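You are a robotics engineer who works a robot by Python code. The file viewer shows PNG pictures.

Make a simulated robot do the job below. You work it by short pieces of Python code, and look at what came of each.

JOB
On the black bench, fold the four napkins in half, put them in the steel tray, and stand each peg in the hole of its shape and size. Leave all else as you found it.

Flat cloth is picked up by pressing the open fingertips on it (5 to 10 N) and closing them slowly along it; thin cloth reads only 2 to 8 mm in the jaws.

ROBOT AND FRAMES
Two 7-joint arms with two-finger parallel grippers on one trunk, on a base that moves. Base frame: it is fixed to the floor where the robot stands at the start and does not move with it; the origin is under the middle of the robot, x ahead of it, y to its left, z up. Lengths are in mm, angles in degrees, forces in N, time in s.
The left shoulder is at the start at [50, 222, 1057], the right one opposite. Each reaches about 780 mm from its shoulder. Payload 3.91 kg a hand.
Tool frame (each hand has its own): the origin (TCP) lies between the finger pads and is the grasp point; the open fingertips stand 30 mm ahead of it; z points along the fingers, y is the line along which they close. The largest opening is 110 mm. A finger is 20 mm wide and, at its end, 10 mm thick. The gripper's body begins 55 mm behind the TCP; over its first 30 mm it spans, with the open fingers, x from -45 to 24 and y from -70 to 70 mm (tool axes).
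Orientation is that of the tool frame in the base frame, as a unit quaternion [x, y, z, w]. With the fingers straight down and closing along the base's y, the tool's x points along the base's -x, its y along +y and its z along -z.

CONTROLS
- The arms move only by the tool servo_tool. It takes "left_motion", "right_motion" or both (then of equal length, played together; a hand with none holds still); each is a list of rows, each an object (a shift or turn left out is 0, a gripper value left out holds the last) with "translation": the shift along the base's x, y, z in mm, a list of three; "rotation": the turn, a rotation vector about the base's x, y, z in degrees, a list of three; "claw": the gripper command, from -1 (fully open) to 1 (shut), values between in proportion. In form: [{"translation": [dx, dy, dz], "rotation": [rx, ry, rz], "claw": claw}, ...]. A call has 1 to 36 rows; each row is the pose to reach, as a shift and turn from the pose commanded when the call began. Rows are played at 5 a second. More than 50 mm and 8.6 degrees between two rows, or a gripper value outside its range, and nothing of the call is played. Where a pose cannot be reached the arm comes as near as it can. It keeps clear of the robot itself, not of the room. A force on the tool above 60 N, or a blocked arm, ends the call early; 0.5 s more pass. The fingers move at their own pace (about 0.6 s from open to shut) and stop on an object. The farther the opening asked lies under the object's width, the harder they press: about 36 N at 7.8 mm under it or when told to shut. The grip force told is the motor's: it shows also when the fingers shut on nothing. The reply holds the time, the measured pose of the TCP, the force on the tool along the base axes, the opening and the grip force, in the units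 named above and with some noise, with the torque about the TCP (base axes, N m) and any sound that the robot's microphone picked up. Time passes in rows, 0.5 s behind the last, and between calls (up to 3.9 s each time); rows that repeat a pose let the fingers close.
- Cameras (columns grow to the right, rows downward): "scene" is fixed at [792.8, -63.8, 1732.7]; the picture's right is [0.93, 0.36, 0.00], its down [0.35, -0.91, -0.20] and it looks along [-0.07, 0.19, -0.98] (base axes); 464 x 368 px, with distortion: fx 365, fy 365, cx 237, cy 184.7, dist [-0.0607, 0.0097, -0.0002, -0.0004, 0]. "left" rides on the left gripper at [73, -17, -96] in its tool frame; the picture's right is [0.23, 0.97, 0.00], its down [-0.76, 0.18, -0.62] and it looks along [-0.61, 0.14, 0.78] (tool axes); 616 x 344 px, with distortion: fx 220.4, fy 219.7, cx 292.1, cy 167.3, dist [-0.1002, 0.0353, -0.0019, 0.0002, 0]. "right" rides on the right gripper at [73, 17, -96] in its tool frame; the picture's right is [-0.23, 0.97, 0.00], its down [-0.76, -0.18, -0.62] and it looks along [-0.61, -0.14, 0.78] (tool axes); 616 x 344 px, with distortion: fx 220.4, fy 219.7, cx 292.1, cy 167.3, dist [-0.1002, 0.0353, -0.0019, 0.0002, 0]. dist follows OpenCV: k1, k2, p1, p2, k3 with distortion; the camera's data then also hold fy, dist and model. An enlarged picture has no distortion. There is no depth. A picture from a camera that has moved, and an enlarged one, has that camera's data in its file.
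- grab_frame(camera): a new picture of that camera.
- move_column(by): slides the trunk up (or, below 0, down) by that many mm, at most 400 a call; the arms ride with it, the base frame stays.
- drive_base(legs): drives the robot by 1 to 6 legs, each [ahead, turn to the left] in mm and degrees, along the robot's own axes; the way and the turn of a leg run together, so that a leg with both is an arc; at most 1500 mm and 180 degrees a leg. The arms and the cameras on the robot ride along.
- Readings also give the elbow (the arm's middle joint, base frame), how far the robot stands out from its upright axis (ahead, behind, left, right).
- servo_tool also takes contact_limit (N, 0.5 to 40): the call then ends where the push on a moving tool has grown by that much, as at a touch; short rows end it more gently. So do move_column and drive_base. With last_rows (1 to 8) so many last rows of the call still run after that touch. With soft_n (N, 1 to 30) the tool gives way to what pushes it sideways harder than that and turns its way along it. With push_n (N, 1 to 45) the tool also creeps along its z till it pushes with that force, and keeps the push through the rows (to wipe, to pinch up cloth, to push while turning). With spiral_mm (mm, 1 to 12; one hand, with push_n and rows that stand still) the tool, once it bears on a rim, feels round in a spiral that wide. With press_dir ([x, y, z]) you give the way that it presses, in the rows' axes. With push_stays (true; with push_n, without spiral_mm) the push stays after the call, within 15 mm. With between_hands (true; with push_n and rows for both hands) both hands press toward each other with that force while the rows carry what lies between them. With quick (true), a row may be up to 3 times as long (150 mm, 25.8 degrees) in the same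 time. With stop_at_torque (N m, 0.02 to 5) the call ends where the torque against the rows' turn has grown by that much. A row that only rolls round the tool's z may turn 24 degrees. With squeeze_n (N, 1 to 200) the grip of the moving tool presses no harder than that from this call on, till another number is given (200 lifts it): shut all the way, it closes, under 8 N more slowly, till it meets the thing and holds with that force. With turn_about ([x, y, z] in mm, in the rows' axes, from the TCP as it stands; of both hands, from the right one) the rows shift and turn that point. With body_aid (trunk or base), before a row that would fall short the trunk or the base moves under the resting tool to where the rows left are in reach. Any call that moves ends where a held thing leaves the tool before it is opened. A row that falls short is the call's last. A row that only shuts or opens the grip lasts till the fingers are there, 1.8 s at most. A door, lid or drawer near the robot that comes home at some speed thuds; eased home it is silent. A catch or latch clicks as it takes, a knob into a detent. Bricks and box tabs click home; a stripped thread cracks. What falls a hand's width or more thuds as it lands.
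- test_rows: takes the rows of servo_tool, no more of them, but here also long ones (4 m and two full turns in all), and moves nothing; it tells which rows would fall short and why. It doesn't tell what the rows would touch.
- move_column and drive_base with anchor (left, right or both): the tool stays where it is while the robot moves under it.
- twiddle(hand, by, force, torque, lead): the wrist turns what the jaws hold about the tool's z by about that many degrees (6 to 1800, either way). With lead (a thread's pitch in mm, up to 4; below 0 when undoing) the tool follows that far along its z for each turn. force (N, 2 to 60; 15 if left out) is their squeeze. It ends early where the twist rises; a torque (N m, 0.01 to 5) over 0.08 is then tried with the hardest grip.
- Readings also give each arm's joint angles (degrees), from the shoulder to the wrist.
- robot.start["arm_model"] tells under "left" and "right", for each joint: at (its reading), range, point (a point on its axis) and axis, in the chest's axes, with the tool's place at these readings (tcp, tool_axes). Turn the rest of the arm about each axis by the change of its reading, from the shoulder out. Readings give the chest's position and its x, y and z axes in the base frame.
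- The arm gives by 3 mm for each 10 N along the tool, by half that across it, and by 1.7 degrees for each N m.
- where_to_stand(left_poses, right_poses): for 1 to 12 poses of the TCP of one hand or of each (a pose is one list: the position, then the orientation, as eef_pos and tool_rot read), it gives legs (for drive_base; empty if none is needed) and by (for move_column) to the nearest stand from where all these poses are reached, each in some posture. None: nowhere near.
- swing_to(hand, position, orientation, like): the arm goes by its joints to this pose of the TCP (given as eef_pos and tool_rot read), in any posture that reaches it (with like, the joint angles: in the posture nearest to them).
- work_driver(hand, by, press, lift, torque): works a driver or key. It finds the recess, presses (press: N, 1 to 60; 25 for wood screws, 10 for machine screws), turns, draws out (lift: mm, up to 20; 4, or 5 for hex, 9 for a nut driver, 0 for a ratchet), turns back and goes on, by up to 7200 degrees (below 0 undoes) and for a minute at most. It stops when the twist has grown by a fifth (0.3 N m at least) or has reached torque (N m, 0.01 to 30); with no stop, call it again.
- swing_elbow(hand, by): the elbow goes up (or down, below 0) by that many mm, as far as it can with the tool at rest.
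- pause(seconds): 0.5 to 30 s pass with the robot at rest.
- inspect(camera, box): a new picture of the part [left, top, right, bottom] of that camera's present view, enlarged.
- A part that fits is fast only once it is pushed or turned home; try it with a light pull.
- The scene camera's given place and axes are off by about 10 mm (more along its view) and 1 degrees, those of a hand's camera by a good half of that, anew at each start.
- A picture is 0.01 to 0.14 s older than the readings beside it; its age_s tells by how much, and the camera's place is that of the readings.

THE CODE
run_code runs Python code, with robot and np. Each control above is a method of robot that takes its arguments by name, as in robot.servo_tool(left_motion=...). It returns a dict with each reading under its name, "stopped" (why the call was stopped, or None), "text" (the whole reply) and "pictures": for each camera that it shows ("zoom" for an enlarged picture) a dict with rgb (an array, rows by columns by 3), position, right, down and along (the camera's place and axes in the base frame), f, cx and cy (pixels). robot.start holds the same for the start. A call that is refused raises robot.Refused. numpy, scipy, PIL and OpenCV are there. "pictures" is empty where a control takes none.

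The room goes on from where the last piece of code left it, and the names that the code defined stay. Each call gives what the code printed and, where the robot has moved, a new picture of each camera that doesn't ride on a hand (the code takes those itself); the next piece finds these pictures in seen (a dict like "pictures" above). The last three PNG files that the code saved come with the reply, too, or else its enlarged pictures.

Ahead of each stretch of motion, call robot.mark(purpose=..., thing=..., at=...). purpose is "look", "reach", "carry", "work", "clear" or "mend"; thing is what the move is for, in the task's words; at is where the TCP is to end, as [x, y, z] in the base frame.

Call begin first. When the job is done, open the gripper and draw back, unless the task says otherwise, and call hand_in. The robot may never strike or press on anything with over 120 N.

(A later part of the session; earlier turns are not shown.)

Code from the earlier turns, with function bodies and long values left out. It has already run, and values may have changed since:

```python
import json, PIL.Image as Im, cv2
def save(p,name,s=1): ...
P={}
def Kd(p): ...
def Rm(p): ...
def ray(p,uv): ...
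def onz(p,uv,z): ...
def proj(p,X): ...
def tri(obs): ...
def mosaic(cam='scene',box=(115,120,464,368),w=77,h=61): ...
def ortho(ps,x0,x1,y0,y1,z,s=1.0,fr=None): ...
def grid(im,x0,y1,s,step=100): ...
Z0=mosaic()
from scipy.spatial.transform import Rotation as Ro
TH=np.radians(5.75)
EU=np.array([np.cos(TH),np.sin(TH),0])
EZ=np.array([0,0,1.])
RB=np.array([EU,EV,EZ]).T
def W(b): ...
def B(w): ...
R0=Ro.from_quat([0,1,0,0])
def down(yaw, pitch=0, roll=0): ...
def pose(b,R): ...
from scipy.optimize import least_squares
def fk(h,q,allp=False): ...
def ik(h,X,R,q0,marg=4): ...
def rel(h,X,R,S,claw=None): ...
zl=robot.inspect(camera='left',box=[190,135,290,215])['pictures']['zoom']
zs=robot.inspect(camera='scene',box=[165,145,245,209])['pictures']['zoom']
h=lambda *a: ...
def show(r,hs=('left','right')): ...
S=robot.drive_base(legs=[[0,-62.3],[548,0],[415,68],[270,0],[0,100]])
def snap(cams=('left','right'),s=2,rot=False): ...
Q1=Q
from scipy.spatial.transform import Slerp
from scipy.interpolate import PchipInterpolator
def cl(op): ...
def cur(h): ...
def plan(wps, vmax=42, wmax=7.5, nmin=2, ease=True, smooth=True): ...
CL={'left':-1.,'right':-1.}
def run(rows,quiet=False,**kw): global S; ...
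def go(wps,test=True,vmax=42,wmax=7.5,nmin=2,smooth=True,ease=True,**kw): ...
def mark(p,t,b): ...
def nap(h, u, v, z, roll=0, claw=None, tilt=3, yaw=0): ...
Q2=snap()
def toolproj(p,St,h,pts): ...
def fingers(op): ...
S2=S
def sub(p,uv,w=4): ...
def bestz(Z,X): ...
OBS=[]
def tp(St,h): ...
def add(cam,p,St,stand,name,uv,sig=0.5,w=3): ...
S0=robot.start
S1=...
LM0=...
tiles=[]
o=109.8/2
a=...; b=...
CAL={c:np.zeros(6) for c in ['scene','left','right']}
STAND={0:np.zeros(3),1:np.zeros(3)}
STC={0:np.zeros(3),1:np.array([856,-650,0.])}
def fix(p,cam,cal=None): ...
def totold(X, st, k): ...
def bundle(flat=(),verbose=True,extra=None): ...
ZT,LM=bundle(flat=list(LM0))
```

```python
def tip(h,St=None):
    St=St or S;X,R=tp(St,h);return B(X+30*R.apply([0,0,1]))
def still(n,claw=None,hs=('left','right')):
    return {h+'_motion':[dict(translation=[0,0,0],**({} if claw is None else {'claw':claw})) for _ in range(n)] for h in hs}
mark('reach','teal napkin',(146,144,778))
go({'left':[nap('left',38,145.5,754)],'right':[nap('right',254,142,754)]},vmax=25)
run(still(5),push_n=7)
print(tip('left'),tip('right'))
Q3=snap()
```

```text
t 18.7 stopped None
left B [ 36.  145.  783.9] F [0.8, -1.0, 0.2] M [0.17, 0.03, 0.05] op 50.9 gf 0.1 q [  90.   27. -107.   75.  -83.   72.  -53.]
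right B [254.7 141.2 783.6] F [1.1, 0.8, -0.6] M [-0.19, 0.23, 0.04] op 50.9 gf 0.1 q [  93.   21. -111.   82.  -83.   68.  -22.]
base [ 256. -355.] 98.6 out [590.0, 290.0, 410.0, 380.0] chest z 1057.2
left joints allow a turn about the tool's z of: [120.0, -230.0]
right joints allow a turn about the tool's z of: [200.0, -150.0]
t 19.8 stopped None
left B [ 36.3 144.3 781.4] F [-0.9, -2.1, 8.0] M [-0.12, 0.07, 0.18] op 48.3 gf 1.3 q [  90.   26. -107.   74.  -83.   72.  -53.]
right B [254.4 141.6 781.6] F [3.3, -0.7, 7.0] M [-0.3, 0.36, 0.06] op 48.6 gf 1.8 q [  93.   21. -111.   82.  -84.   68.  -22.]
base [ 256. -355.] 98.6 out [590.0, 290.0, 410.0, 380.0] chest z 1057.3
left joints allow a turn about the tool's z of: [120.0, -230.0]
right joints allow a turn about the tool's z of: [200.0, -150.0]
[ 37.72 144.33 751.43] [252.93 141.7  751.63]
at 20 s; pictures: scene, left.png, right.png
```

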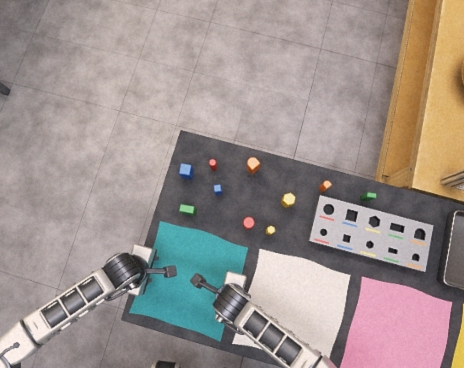

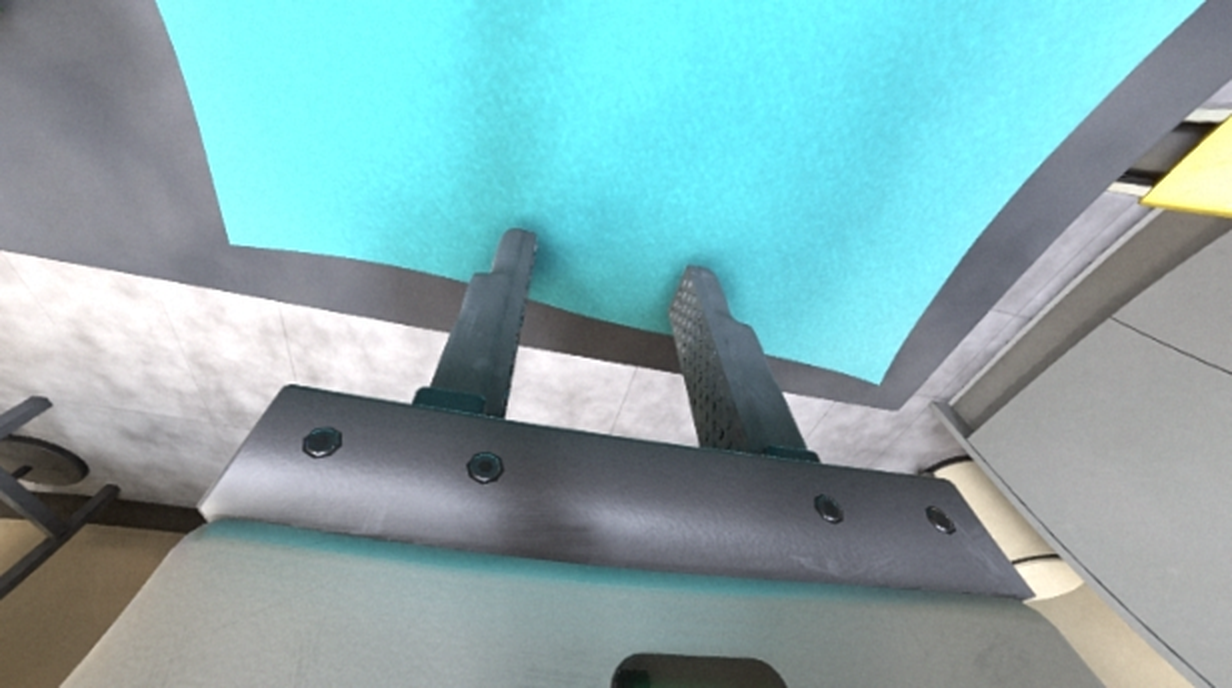

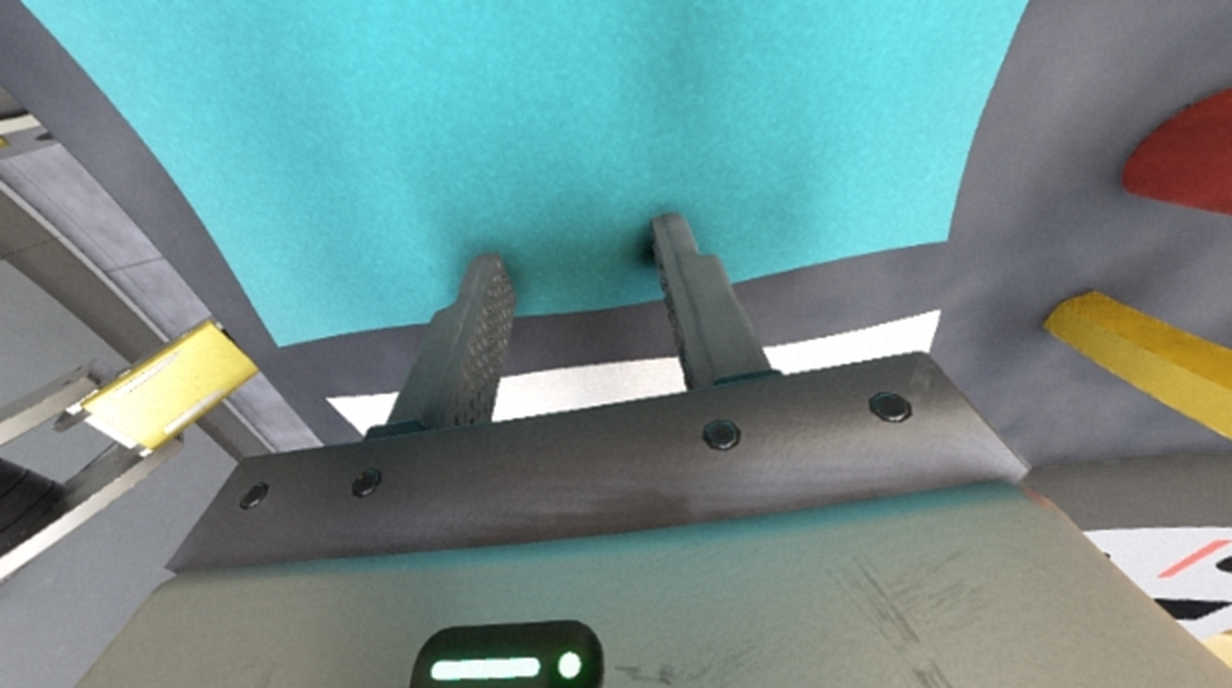

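```python
S3=S
def pinch(pre=1,push=7):
    ops=[48]*pre+[44,39,34,29,24,19,14,0,0,0]
    rows={h+'_motion':[dict(translation=[0,0,0],claw=cl(o)) for o in ops] for h in ('left','right')}
    return run(rows,push_n=push)
mark('work','teal napkin',(146,144,781))
pinch(0)
print(tip('left'),tip('right'))
Q4=snap()
z=robot.inspect(camera='scene',box=[115,210,275,350])['pictures']['zoom'];save(z,'a.png',2)
```

```text
t 23.9 stopped None
left B [ 37.1 145.7 781.4] F [-0.2, 0.9, 8.2] M [0.06, 0.15, 0.14] op 1.9 gf 35.6 q [  90.   26. -107.   74.  -83.   72.  -53.]
right B [254.1 143.2 781.6] F [2.3, 2.3, 7.3] M [0.01, 0.38, -0.09] op 1.9 gf 35.6 q [  93.   20. -111.   82.  -84.   68.  -22.]
base [ 256. -355.] 98.6 out [590.0, 290.0, 410.0, 380.0] chest z 1057.3
left joints allow a turn about the tool's z of: [120.0, -230.0]
right joints allow a turn about the tool's z of: [200.0, -150.0]
[ 38.6  146.   751.44] [252.63 143.29 751.64]
at 24 s; pictures: scene, left.png, right.png, a.png
```

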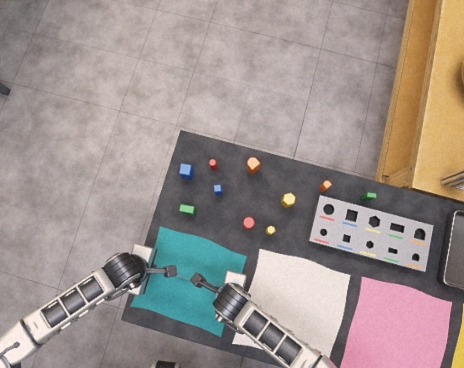

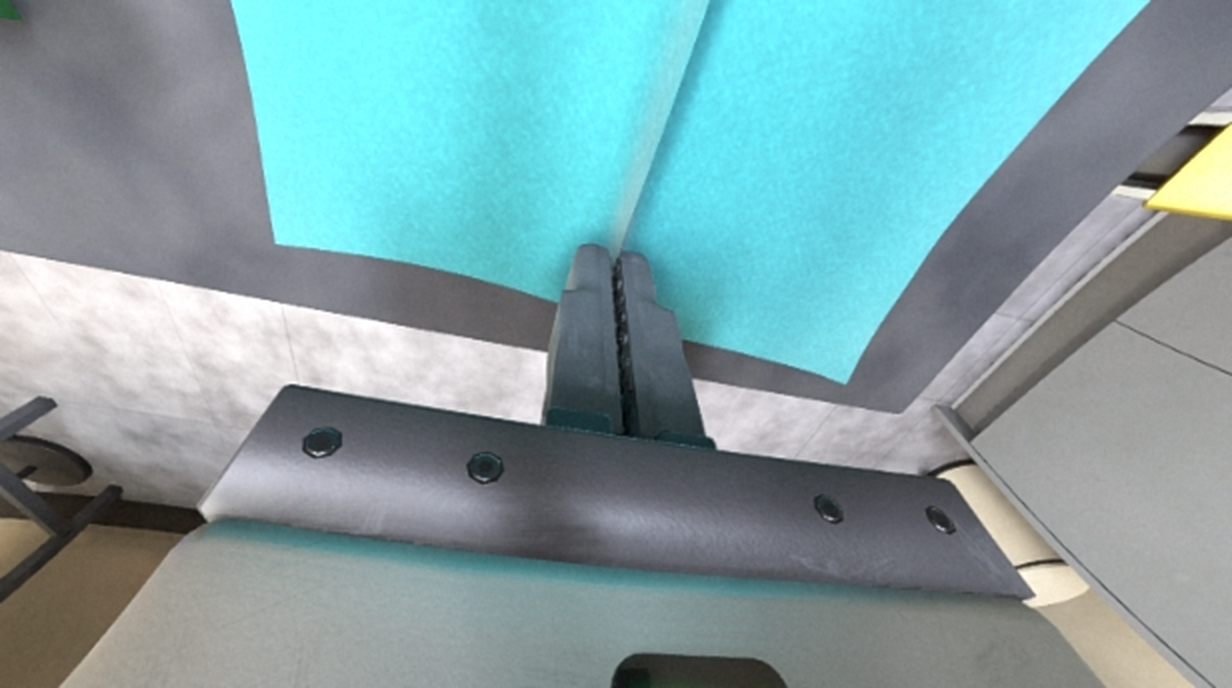

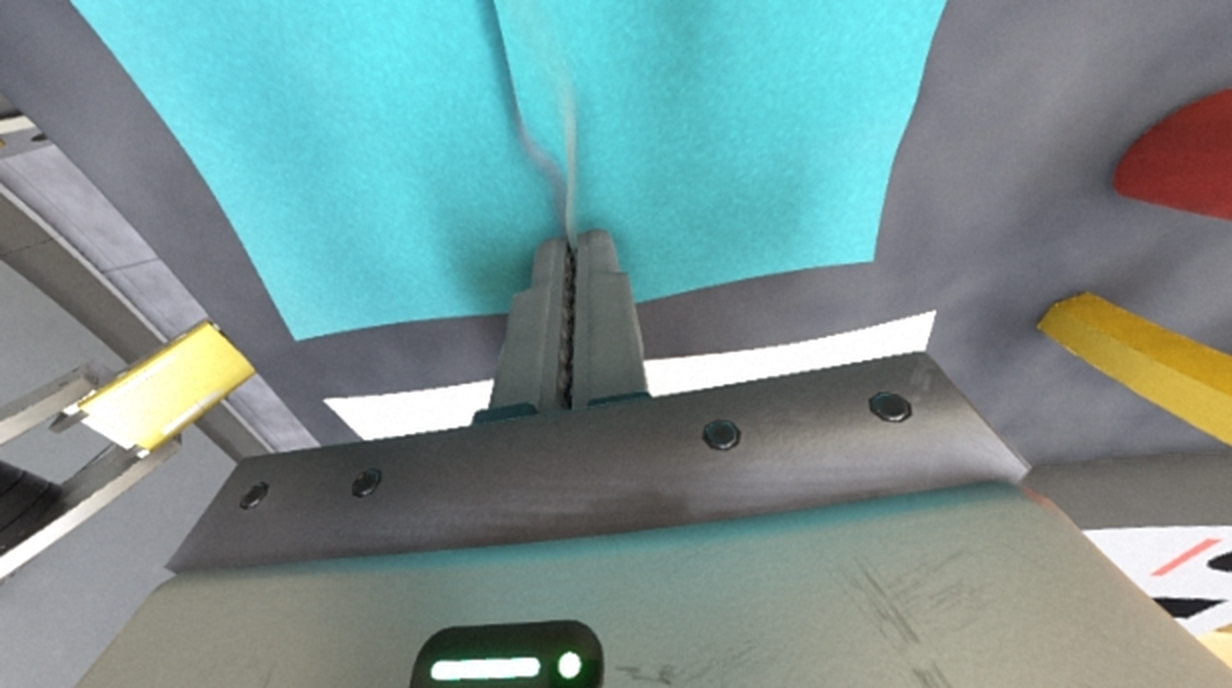

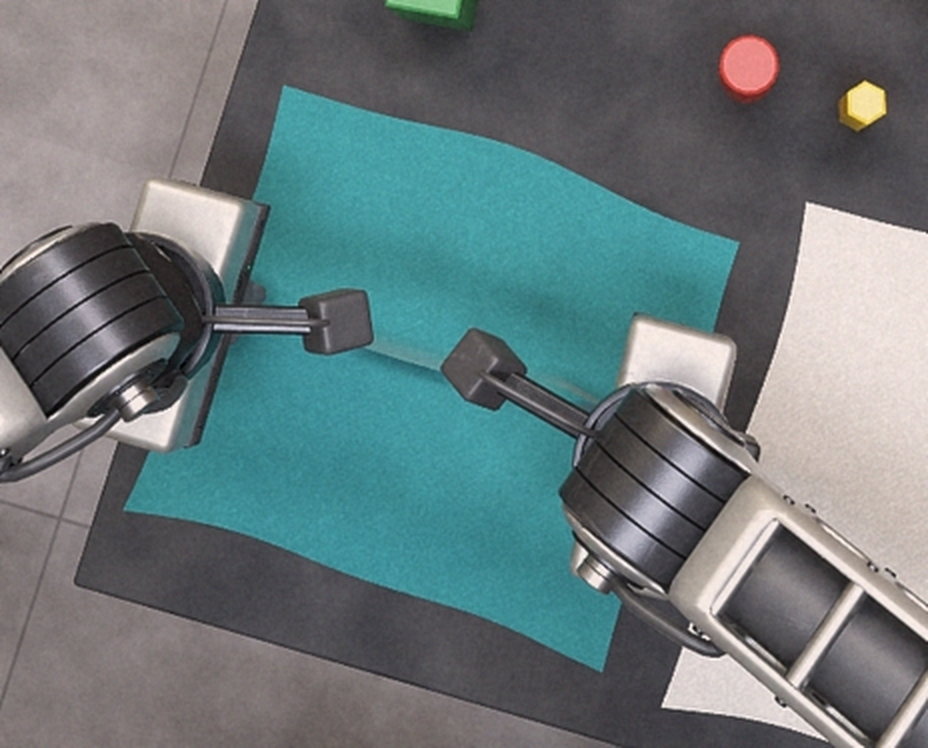

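```python
S4=S
for c,uvs in {'left':[(275,244),(847,384)],'right':[(874,261),(297,340)]}.items():
    print(c,[B(onz(fix(Q4[c],c),sub(Q4[c],h(*uv),3),751)) for uv in uvs],tip(c))
def chest(St=None):
    St=St or S;x,y,hd=St['robot x, y, heading'];return np.array([x,y,0.]),Ro.from_euler('z',hd,degrees=True)
C,RC=chest()
def probe(hn,p,yaw,pitch=0):
    R=RC*Ro.from_euler('z',yaw,degrees=True)*Ro.from_euler('y',-pitch,degrees=True)*R0
    X=C+RC.apply(p)
    rows=[rel(hn,C+RC.apply([400,-250,900]),RC*Ro.from_euler('z',yaw,degrees=True)*R0,S),rel(hn,C+RC.apply([400,p[1],p[2]]),R,S),rel(hn,X,R,S)]
    return robot.test_rows(**{hn+'_motion':rows})['text']
for p in [(250,0,760),(200,0,760),(160,0,760),(120,0,760),(60,0,760),(100,-150,760),(30,-200,760),(0,-260,760)]:
    print(p,probe('right',p,-90)[:260])
```

```text
left [array([ 27.2 , 254.54, 751.  ]), array([ 12.43,  37.76, 751.  ])] [ 38.6  146.   751.44]
right [array([273.94, 240.31, 751.  ]), array([260.51,  27.59, 751.  ])] [252.63 143.29 751.64]
(250, 0, 760) every row is in reach
(200, 0, 760) every row is in reach
(160, 0, 760) every row is in reach
(120, 0, 760) right hand would fall short: row 3 (row 3: the arm would meet the robot's body; short by 41.0 mm and 0.0 degrees; no clear posture reaches the last pose from here; it does with the base -100.0 mm ahead and 0.0 to the left; with body_aid the robot looks for a p
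(60, 0, 760) right hand would fall short: row 3 (row 3: the arm would meet the robot's body; short by 100.0 mm and 0.0 degrees; no clear posture reaches the last pose from here; it does with the base -100.0 mm ahead and 0.0 to the left; with body_aid the robot looks for a 
(100, -150, 760) right hand would fall short: row 3 (row 3: joint 4 at its end (1 is at the shoulder); short by 126.0 mm and 0.0 degrees; no clear posture reaches the last pose from here; it does with the base -100.0 mm ahead and 0.0 to the left and the trunk moved by 150.0; w
(30, -200, 760) right hand would fall short: row 3 (row 3: joint 4 at its end (1 is at the shoulder); short by 209.0 mm and 0.0 degrees; no clear posture reaches the last pose from here; it does with the base -100.0 mm ahead and 0.0 to the left and the trunk moved by 150.0; w
(0, -260, 760) right hand would fall short: row 3 (row 3: joint 4 at its end (1 is at the shoulder); short by 237.0 mm and 0.0 degrees; the last pose is in reach with the trunk moved by 100.0 mm; with body_aid the robot looks for a place from which the rows are in reach)
at 24 s; pictures: scene
```

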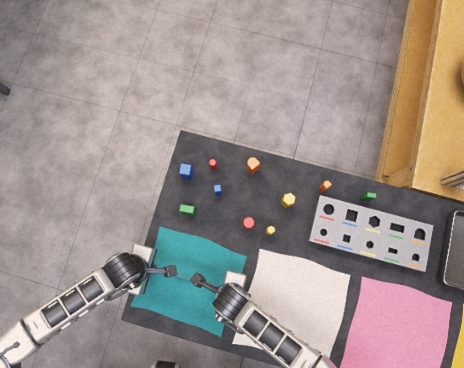

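```python
def probe2(hn,p,tilt,z=735):
    # fingers lean backward by tilt
    R=RC*Ro.from_euler('y',tilt,degrees=True)*Ro.from_euler('z',-90,degrees=True)*R0
    d=R.apply([0,0,30])
    rows=[rel(hn,C+RC.apply([400,-250,900]),RC*Ro.from_euler('z',-90,degrees=True)*R0,S),rel(hn,C+RC.apply([250,p[1],z])-d,R,S),rel(hn,C+RC.apply([p[0],p[1],z])-d,R,S)]
    return robot.test_rows(**{hn+'_motion':rows})['text']
for z in (735,680):
  for y in (0,-80,-140,-180,-220,-260):
    print(z,y,probe2('right',(-20,y),35,z)[:140])
```

```text
735 0 right hand would fall short: row 3 (row 3: the arm would meet the robot's body; short by 134.0 mm and 0.0 degrees; no clear posture reaches 
735 -80 right hand would fall short: row 3 (row 3: the arm would meet the robot's body; short by 134.0 mm and 0.0 degrees; no clear posture reaches 
735 -140 right hand would fall short: row 3 (row 3: the arm would meet the robot's body; short by 134.0 mm and 0.0 degrees; no clear posture reaches 
735 -180 right hand would fall short: row 3 (row 3: the arm would meet the robot's body; short by 120.0 mm and 0.0 degrees; no clear posture reaches 
735 -220 right hand would fall short: row 3 (row 3: joint 4 at its end (1 is at the shoulder); short by 108.0 mm and 0.0 degrees; no clear posture re
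735 -260 right hand would fall short: row 3 (row 3: joint 4 at its end (1 is at the shoulder); short by 102.0 mm and 0.0 degrees; the last pose is in
680 0 right hand would fall short: row 3 (row 3: the arm would meet the robot's body; short by 172.0 mm and 0.0 degrees; no clear posture reaches 
680 -80 right hand would fall short: row 3 (row 3: the arm would meet the robot's body; short by 172.0 mm and 0.0 degrees; no clear posture reaches 
680 -140 right hand would fall short: row 3 (row 3: the arm would meet the robot's body; short by 172.0 mm and 0.0 degrees; no clear posture reaches 
680 -180 right hand would fall short: row 3 (row 3: the arm would meet the robot's body; short by 172.0 mm and 0.0 degrees; no clear posture reaches 
680 -220 right hand would fall short: row 3 (row 3: the arm would meet the robot's body; short by 44.0 mm and 0.0 degrees; no clear posture reaches t
680 -260 right hand would fall short: row 3 (row 3: joint 4 at its end (1 is at the shoulder); short by 19.0 mm and 0.0 degrees; the last pose is in
at 24 s; pictures: scene
```

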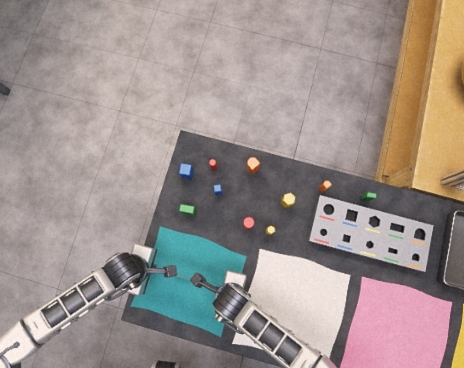

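```python
mark('work','teal napkin',(146,144,955))
go({'left':[nap('left',38.6,146,925)],'right':[nap('right',252.6,143.3,925)]},vmax=22)
Q5=snap()
z=robot.inspect(camera='scene',box=[105,215,265,355])['pictures']['zoom'];save(z,'a.png',2)
```

```text
t 26.1 stopped None
left B [ 36.5 144.9 950.7] F [-1.5, -1.0, 0.1] M [0.1, -0.3, -0.09] op 1.9 gf 36.2 q [105.  28. -99.  74. -74.  90. -53.]
right B [254.5 141.4 951.1] F [0.9, 0.8, -1.5] M [-0.22, 0.3, -0.12] op 1.9 gf 35.8 q [ 108.   22. -102.   82.  -71.   86.  -24.]
base [ 256. -355.] 98.6 out [590.0, 290.0, 410.0, 380.0] chest z 1058.0
left joints allow a turn about the tool's z of: [120.0, -240.0]
right joints allow a turn about the tool's z of: [210.0, -150.0]
at 27 s; pictures: scene, left.png, right.png, a.png
```

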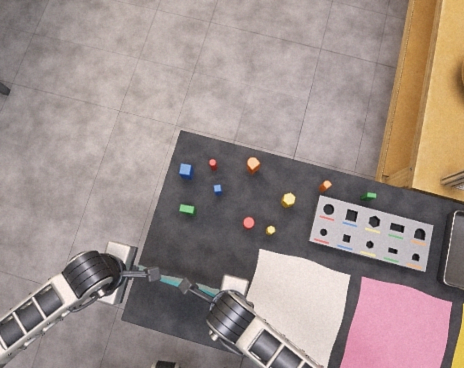

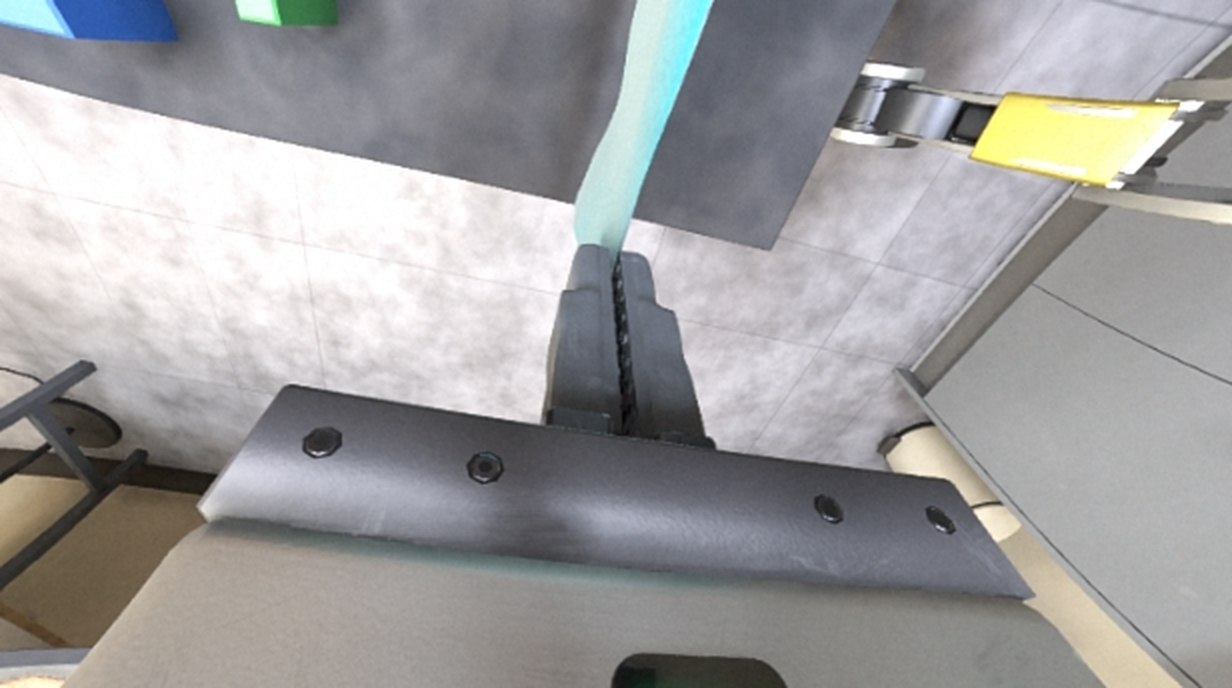

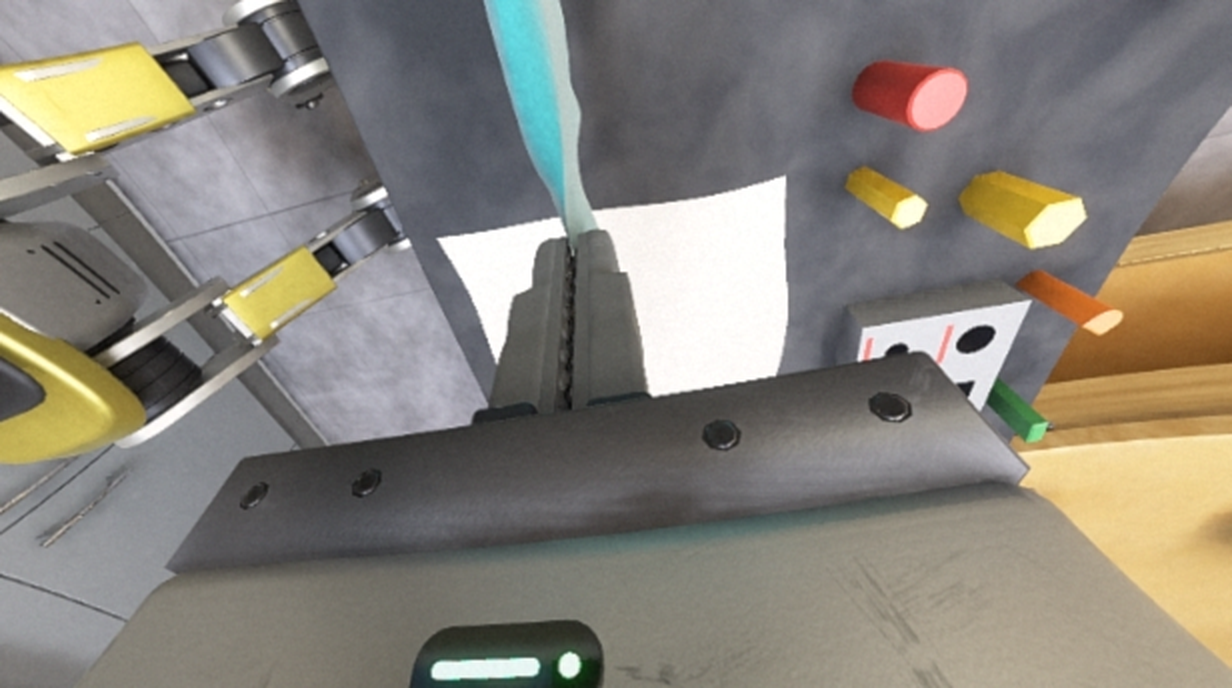

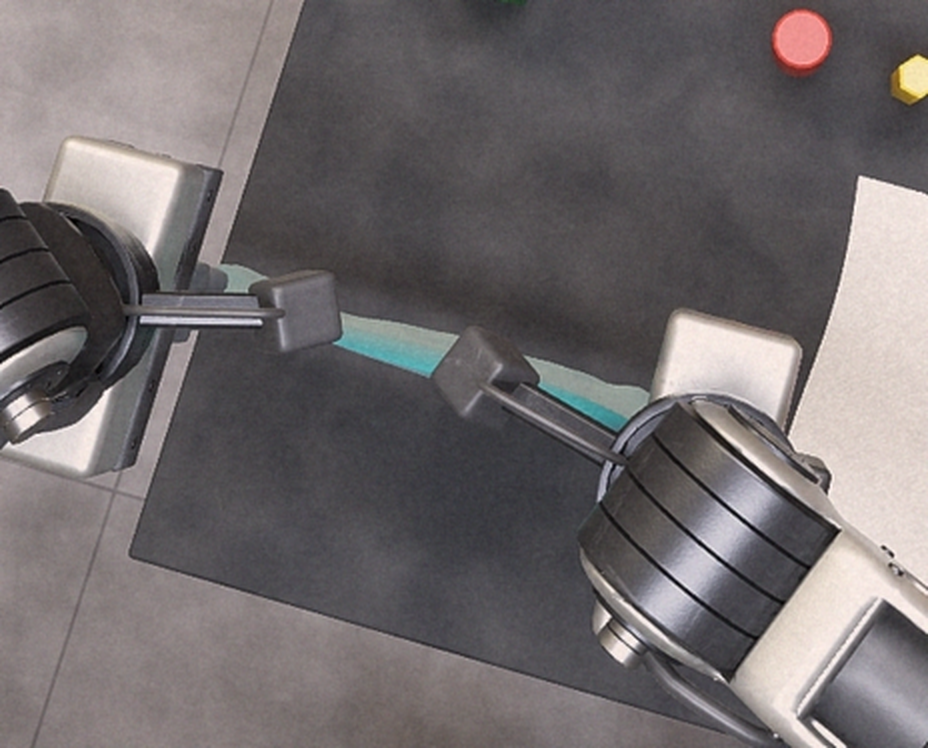

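```python
S5=S
def base(St=None):
    St=St or S;x,y,hd=St['robot x, y, heading'];b=B([x,y,0]);return b[0],b[1],hd-np.degrees(TH)
def simlegs(st,legs):
    u,v,a=st
    for d,t in legs:
        a0=np.radians(a);tt=np.radians(t)
        if abs(t)<1e-6: u+=d*np.cos(a0);v+=d*np.sin(a0)
        else: r=d/tt;u+=r*(np.sin(a0+tt)-np.sin(a0));v+=-r*(np.cos(a0+tt)-np.cos(a0))
        a+=t
    return np.array([u,v,a])
st=base();goal=np.array([820,-235,82])
def lg(x): return [[0,x[0]-st[2]],[x[1],0],[125*np.radians(goal[2]-x[0]),goal[2]-x[0]]]
s=least_squares(lambda x:(simlegs(st,lg(x))-goal)[:2],[2,440]);legs=[[float(a),float(b)] for a,b in lg(s.x)];print(legs,simlegs(st,legs))
mark('carry','teal napkin',(860,270,951))
S=robot.drive_base(legs=legs);show(S)
Q6=snap()
```

```text
[[0.0, -97.03529758348303], [443.69819864266015, 0.0], [175.37351412840252, 80.38529758348302]] [ 820. -235.   82.]
t 37.3 stopped None
left B [760.5 309.8 950.4] F [-0.6, -0.2, 0.1] M [0.03, -0.12, -0.07] op 1.9 gf 35.4 q [105.  28. -99.  74. -74.  90. -52.]
right B [966.5 239.2 950.4] F [0.0, 1.4, -1.2] M [-0.24, 0.17, -0.03] op 1.9 gf 36.0 q [ 108.   22. -102.   82.  -71.   86.  -24.]
base [ 818. -232.] 80.6 out [590.0, 290.0, 410.0, 380.0] chest z 1058.0
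at 38 s; pictures: scene, left.png, right.png
```

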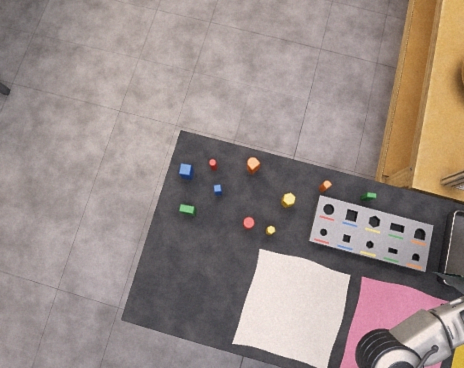

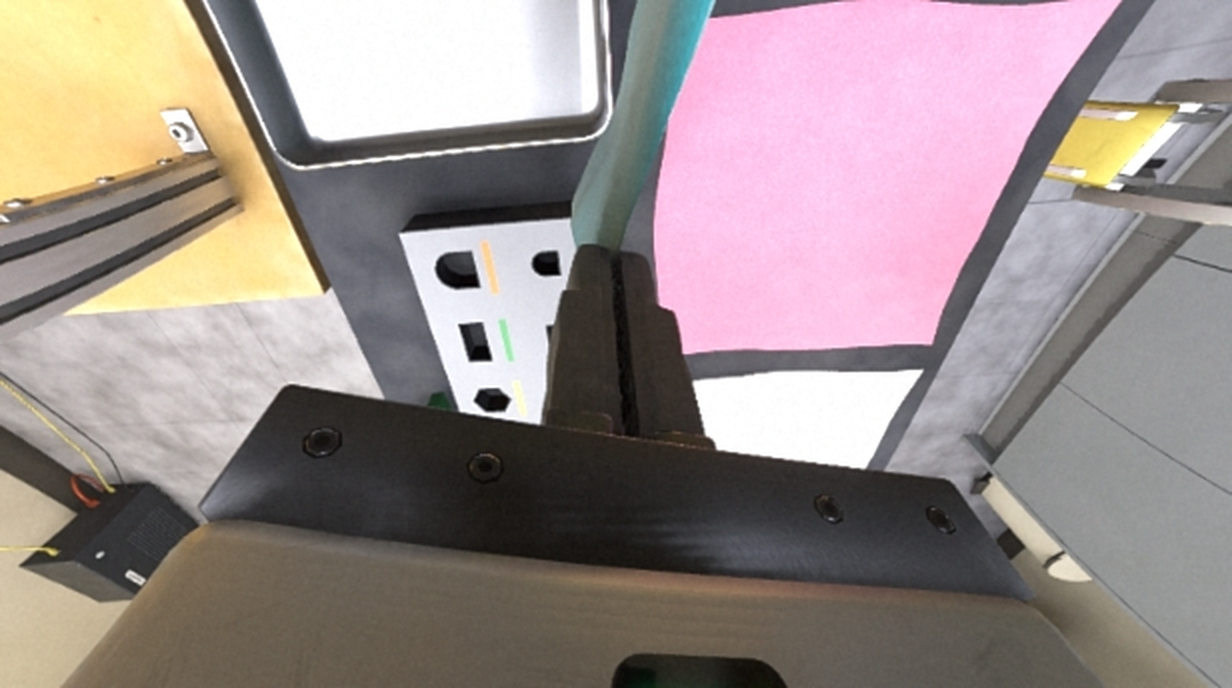

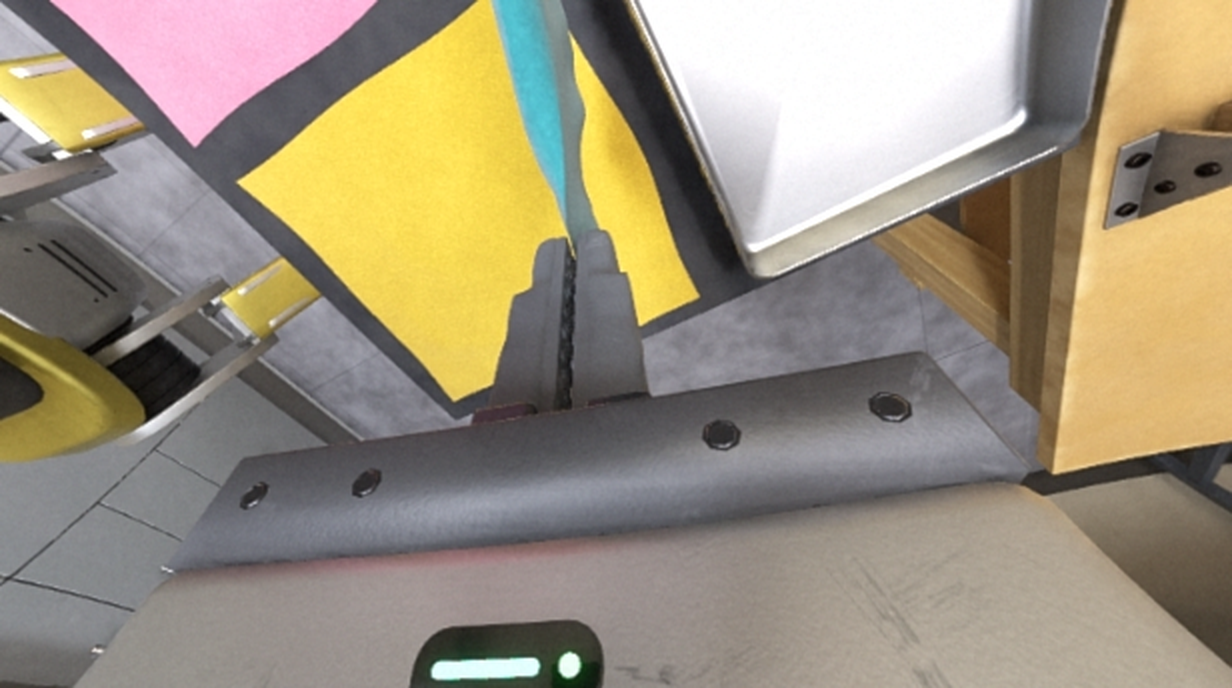

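```python
S6=S
L6,R6=fix(Q6['left'],'left'),fix(Q6['right'],'right')
for zz,nm in [(751,'a.png'),(783,'b.png')]:
    a=grid(ortho([L6],560,900,-30,620,zz,1.4,W),560,620,1.4,50);b=grid(ortho([R6],780,1200,-30,620,zz,1.4,W),780,620,1.4,50)
    Im.fromarray(np.hstack([a,b])).save(nm)
NC={}
for k,c,uv in [('pNL','left',(934,346)),('wNR','left',(924,369)),('pNR','right',(196,149)),('yNL','right',(236,182)),('yNR','right',(455,402)),('yFR','right',(700,297))]:
    p=fix(Q6[c],c);NC[k]=B(onz(p,sub(p,h(*uv),3),751));print(k,NC[k])
print('post',B(onz(L6,h(240,210),745)),B(onz(L6,h(213,150),745)),B(onz(R6,h(1160,130),745)))
```

```text
pNL [575.67  17.03 751.  ]
wNR [545.38  13.06 751.  ]
pNR [824.3   10.49 751.  ]
yNL [854.07  14.38 751.  ]
yNR [1101.37    8.51  751.  ]
yFR [1109.49  257.99  751.  ]
post [747.49 572.26 745.  ] [789.85 568.32 745.  ] [1148.27  567.08  745.  ]
at 38 s; pictures: a.png, b.png
```

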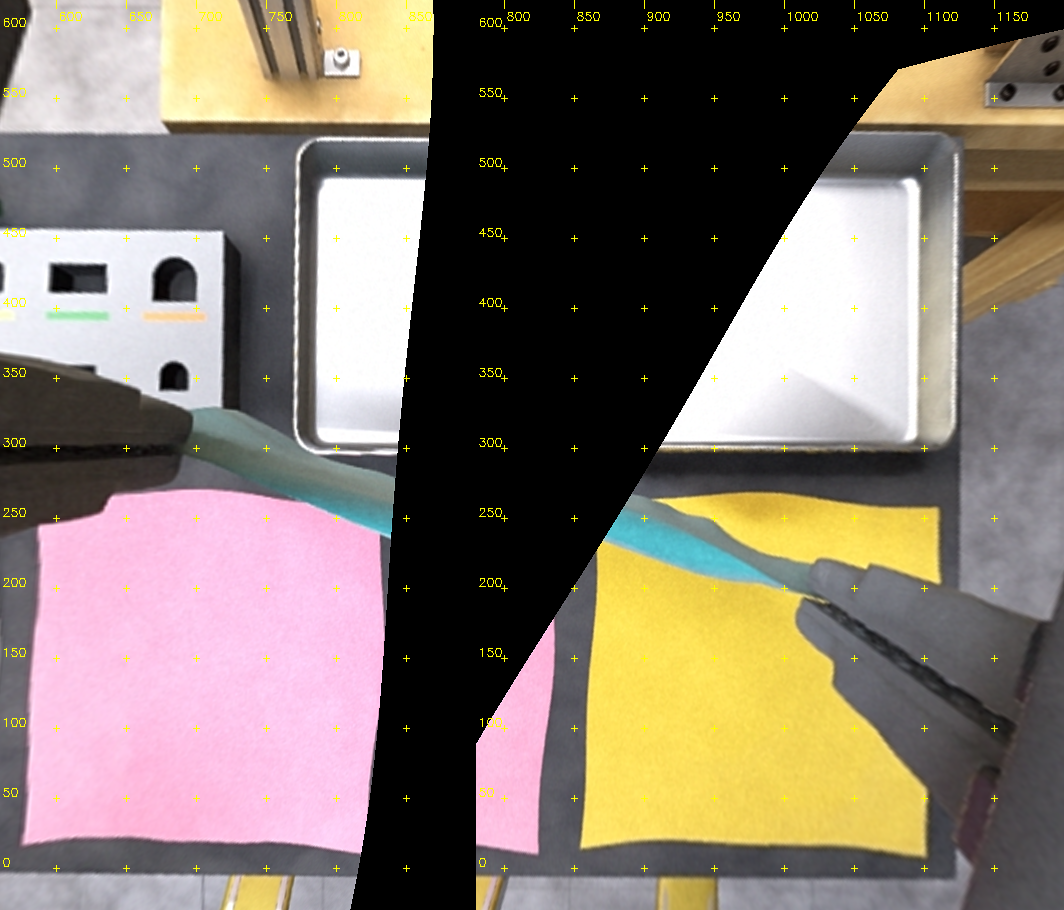

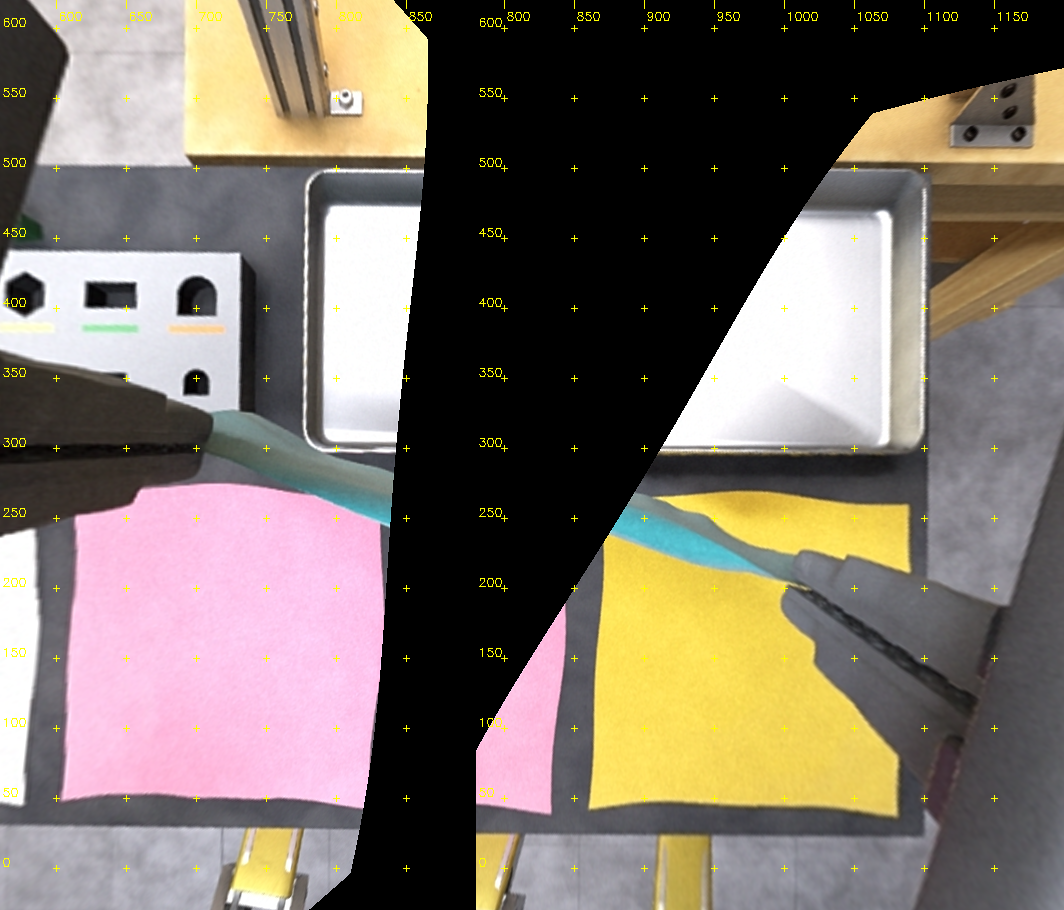

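```python
UT=938;HS=107
def both(pts,uc=UT,hs=HS):
    # pts: (v,z,roll[,claw])
    return {'left':[nap('left',uc-hs,*p) for p in pts],'right':[nap('right',uc+hs,*p) for p in pts]}
mark('carry','teal napkin',(938,458,900))
go(both([(385,918,24),(476,880,42)]),vmax=26,wmax=5)
print(tip('left'),tip('right'))
Q7=snap()
```

```text
t 40.3 stopped None
left B [829.6 456.5 902.6] F [0.7, -0.2, -0.8] M [0.06, 0.02, 0.08] op 1.9 gf 36.1 q [  98.   13. -109.   61. -113.   56.  -21.]
right B [1046.1  456.4  901.7] F [0.0, 0.6, -0.2] M [-0.07, 0.1, 0.02] op 1.9 gf 36.1 q [  93.   16. -102.   50.  -99.   45.  -60.]
base [ 818. -232.] 80.6 out [750.0, 290.0, 340.0, 350.0] chest z 1058.0
left joints allow a turn about the tool's z of: [150.0, -220.0]
right joints allow a turn about the tool's z of: [230.0, -110.0]
[831.04 476.53 880.33] [1044.58  476.46  879.45]
at 41 s; pictures: scene, left.png, right.png
```

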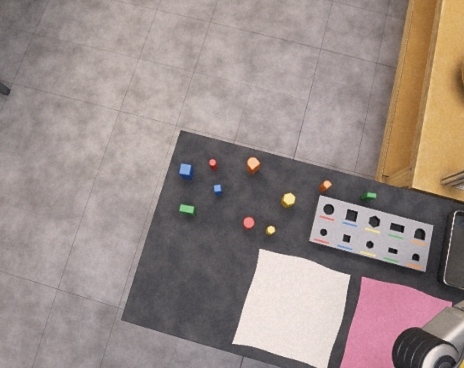

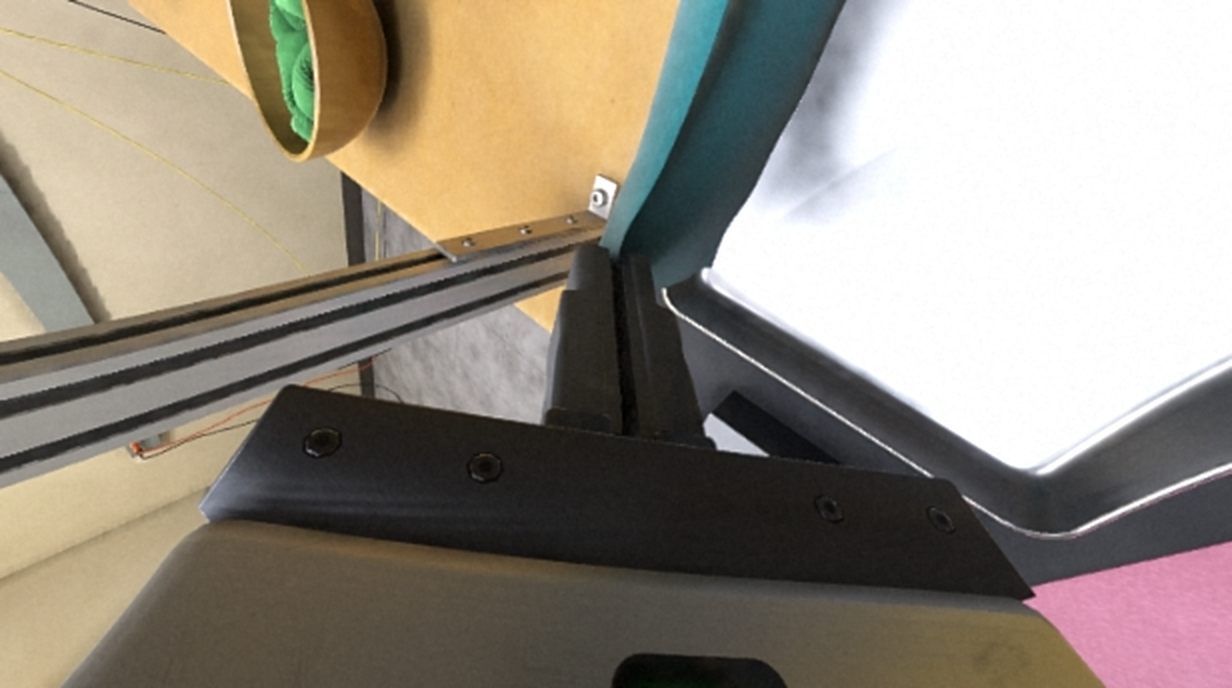

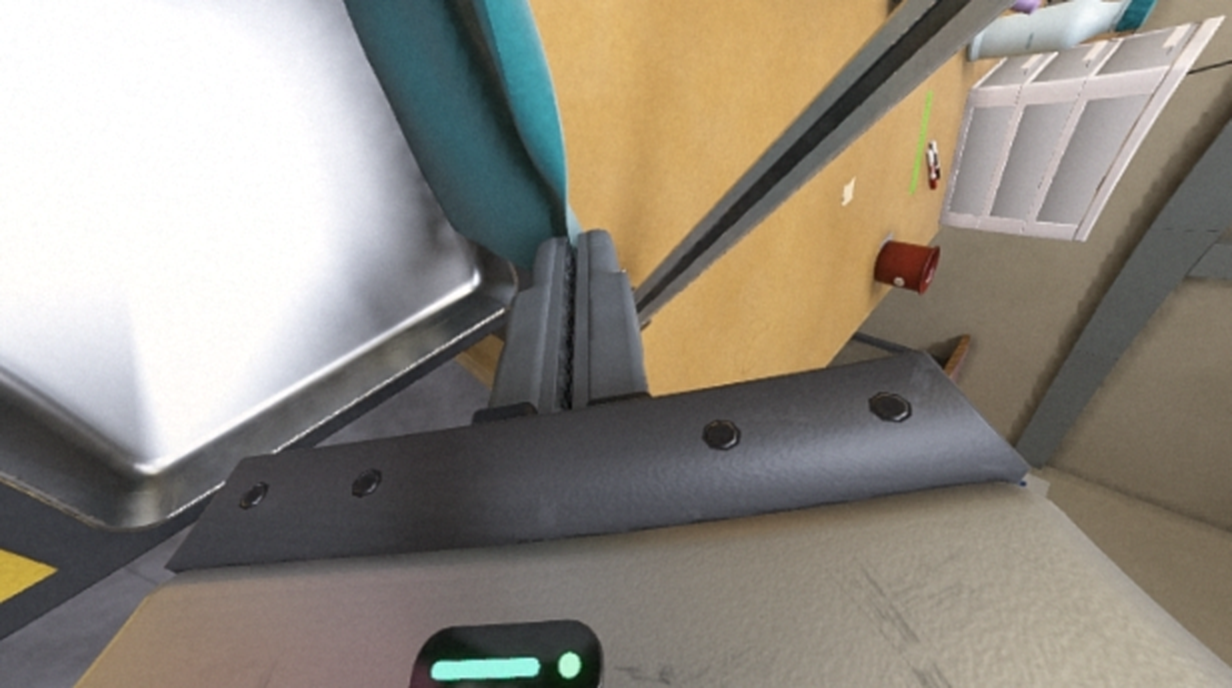

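```python
mark('carry','teal napkin',(938,340,794))
go(both([(466,864,41),(438,845,37),(352,767,25)]),vmax=14,wmax=4)
print(tip('left'),tip('right'))
Q8=snap()
```

```text
t 44.3 stopped None
left B [829.2 339.1 794. ] F [-1.4, 0.1, 0.7] M [-0.07, -0.13, 0.01] op 1.9 gf 36.1 q [  93.   19. -112.   82. -109.   60.   -9.]
right B [1046.5  339.2  794. ] F [0.8, 1.9, 0.6] M [-0.28, 0.23, 0.07] op 1.9 gf 36.2 q [  91.   28. -110.   76. -100.   51.  -45.]
base [ 818. -232.] 80.6 out [630.0, 290.0, 370.0, 420.0] chest z 1057.0
left joints allow a turn about the tool's z of: [160.0, -210.0]
right joints allow a turn about the tool's z of: [220.0, -120.0]
[830.93 351.76 766.84] [1045.07  351.77  766.82]
at 44 s; pictures: scene, left.png, right.png
```

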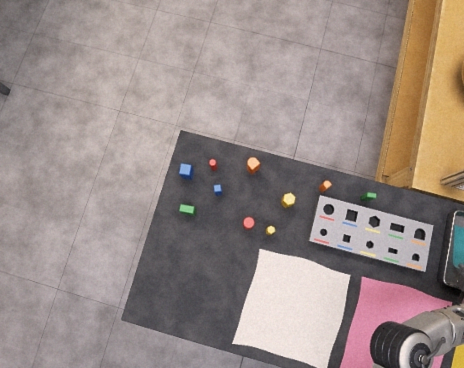

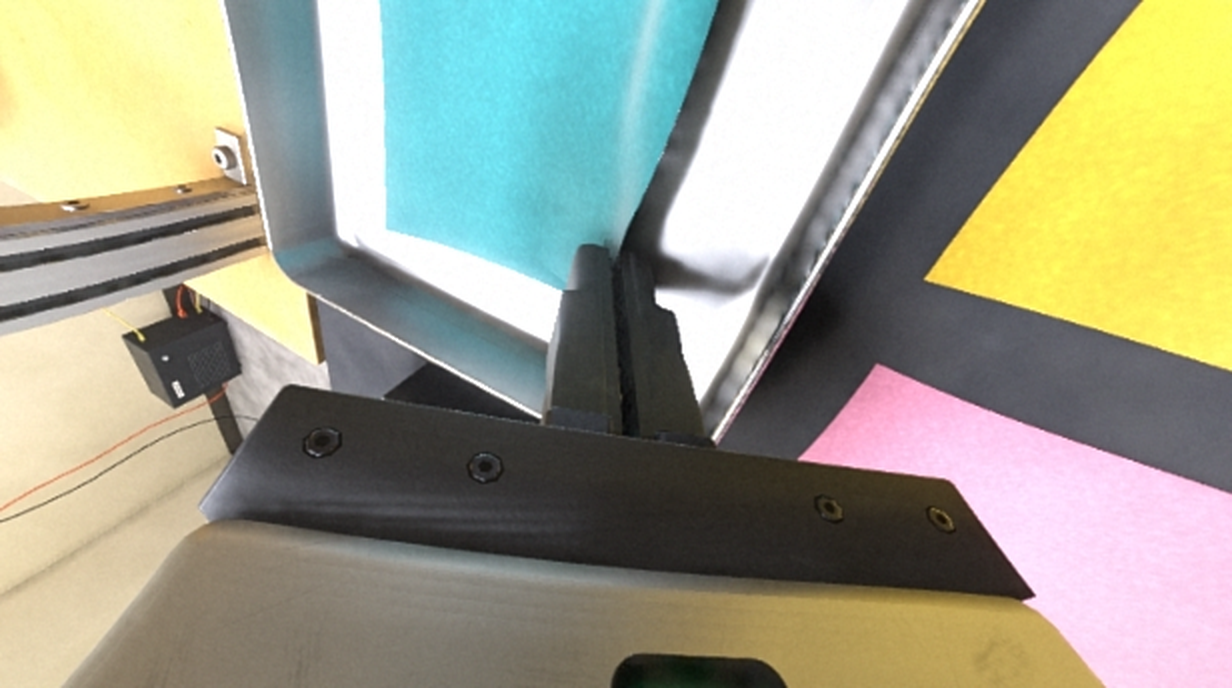

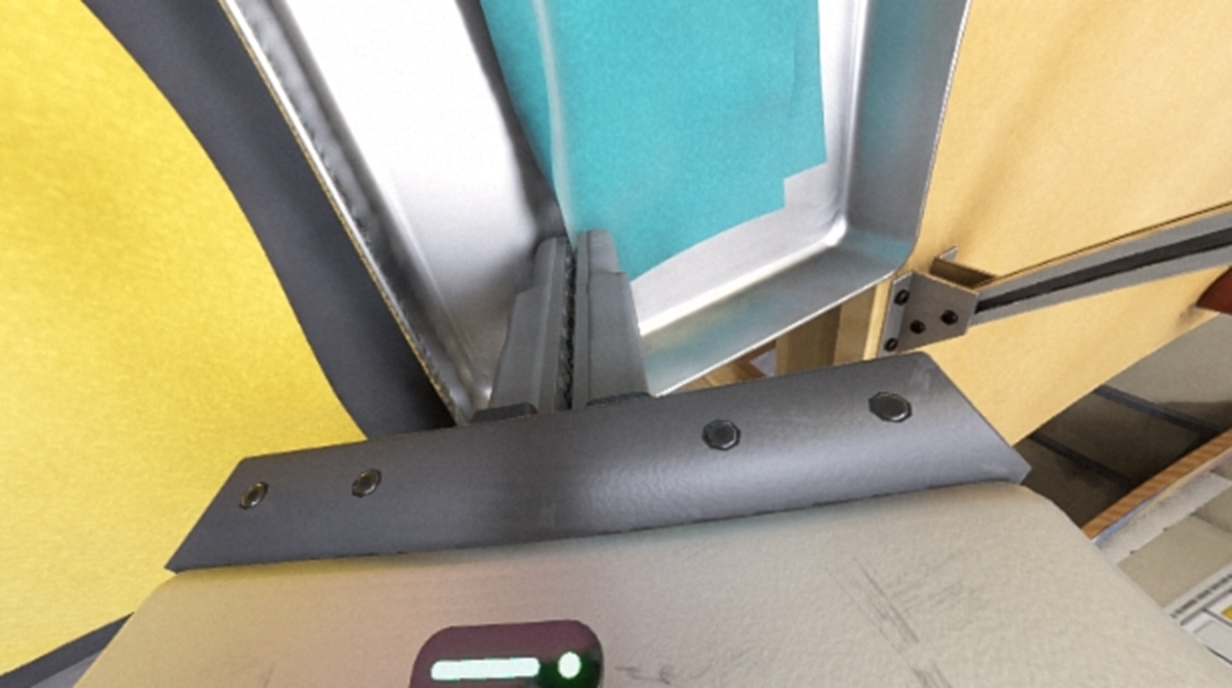

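```python
R8=fix(Q8['right'],'right');L8=fix(Q8['left'],'left')
print(B(onz(R8,[h(826,162),h(785,209)],754)),B(onz(L8,h(386,230),754)))
z=robot.inspect(camera='left',box=[140,0,320,160])['pictures']['zoom'];save(z,'a.png',2)
z=robot.inspect(camera='scene',box=[400,205,464,295])['pictures']['zoom'];save(z,'b.png',2)
```

```text
[[1052.31  475.95  754.  ]
 [1065.89  452.63  754.  ]] [803.07 460.2  754.  ]
at 44 s; pictures: a.png, b.png
```

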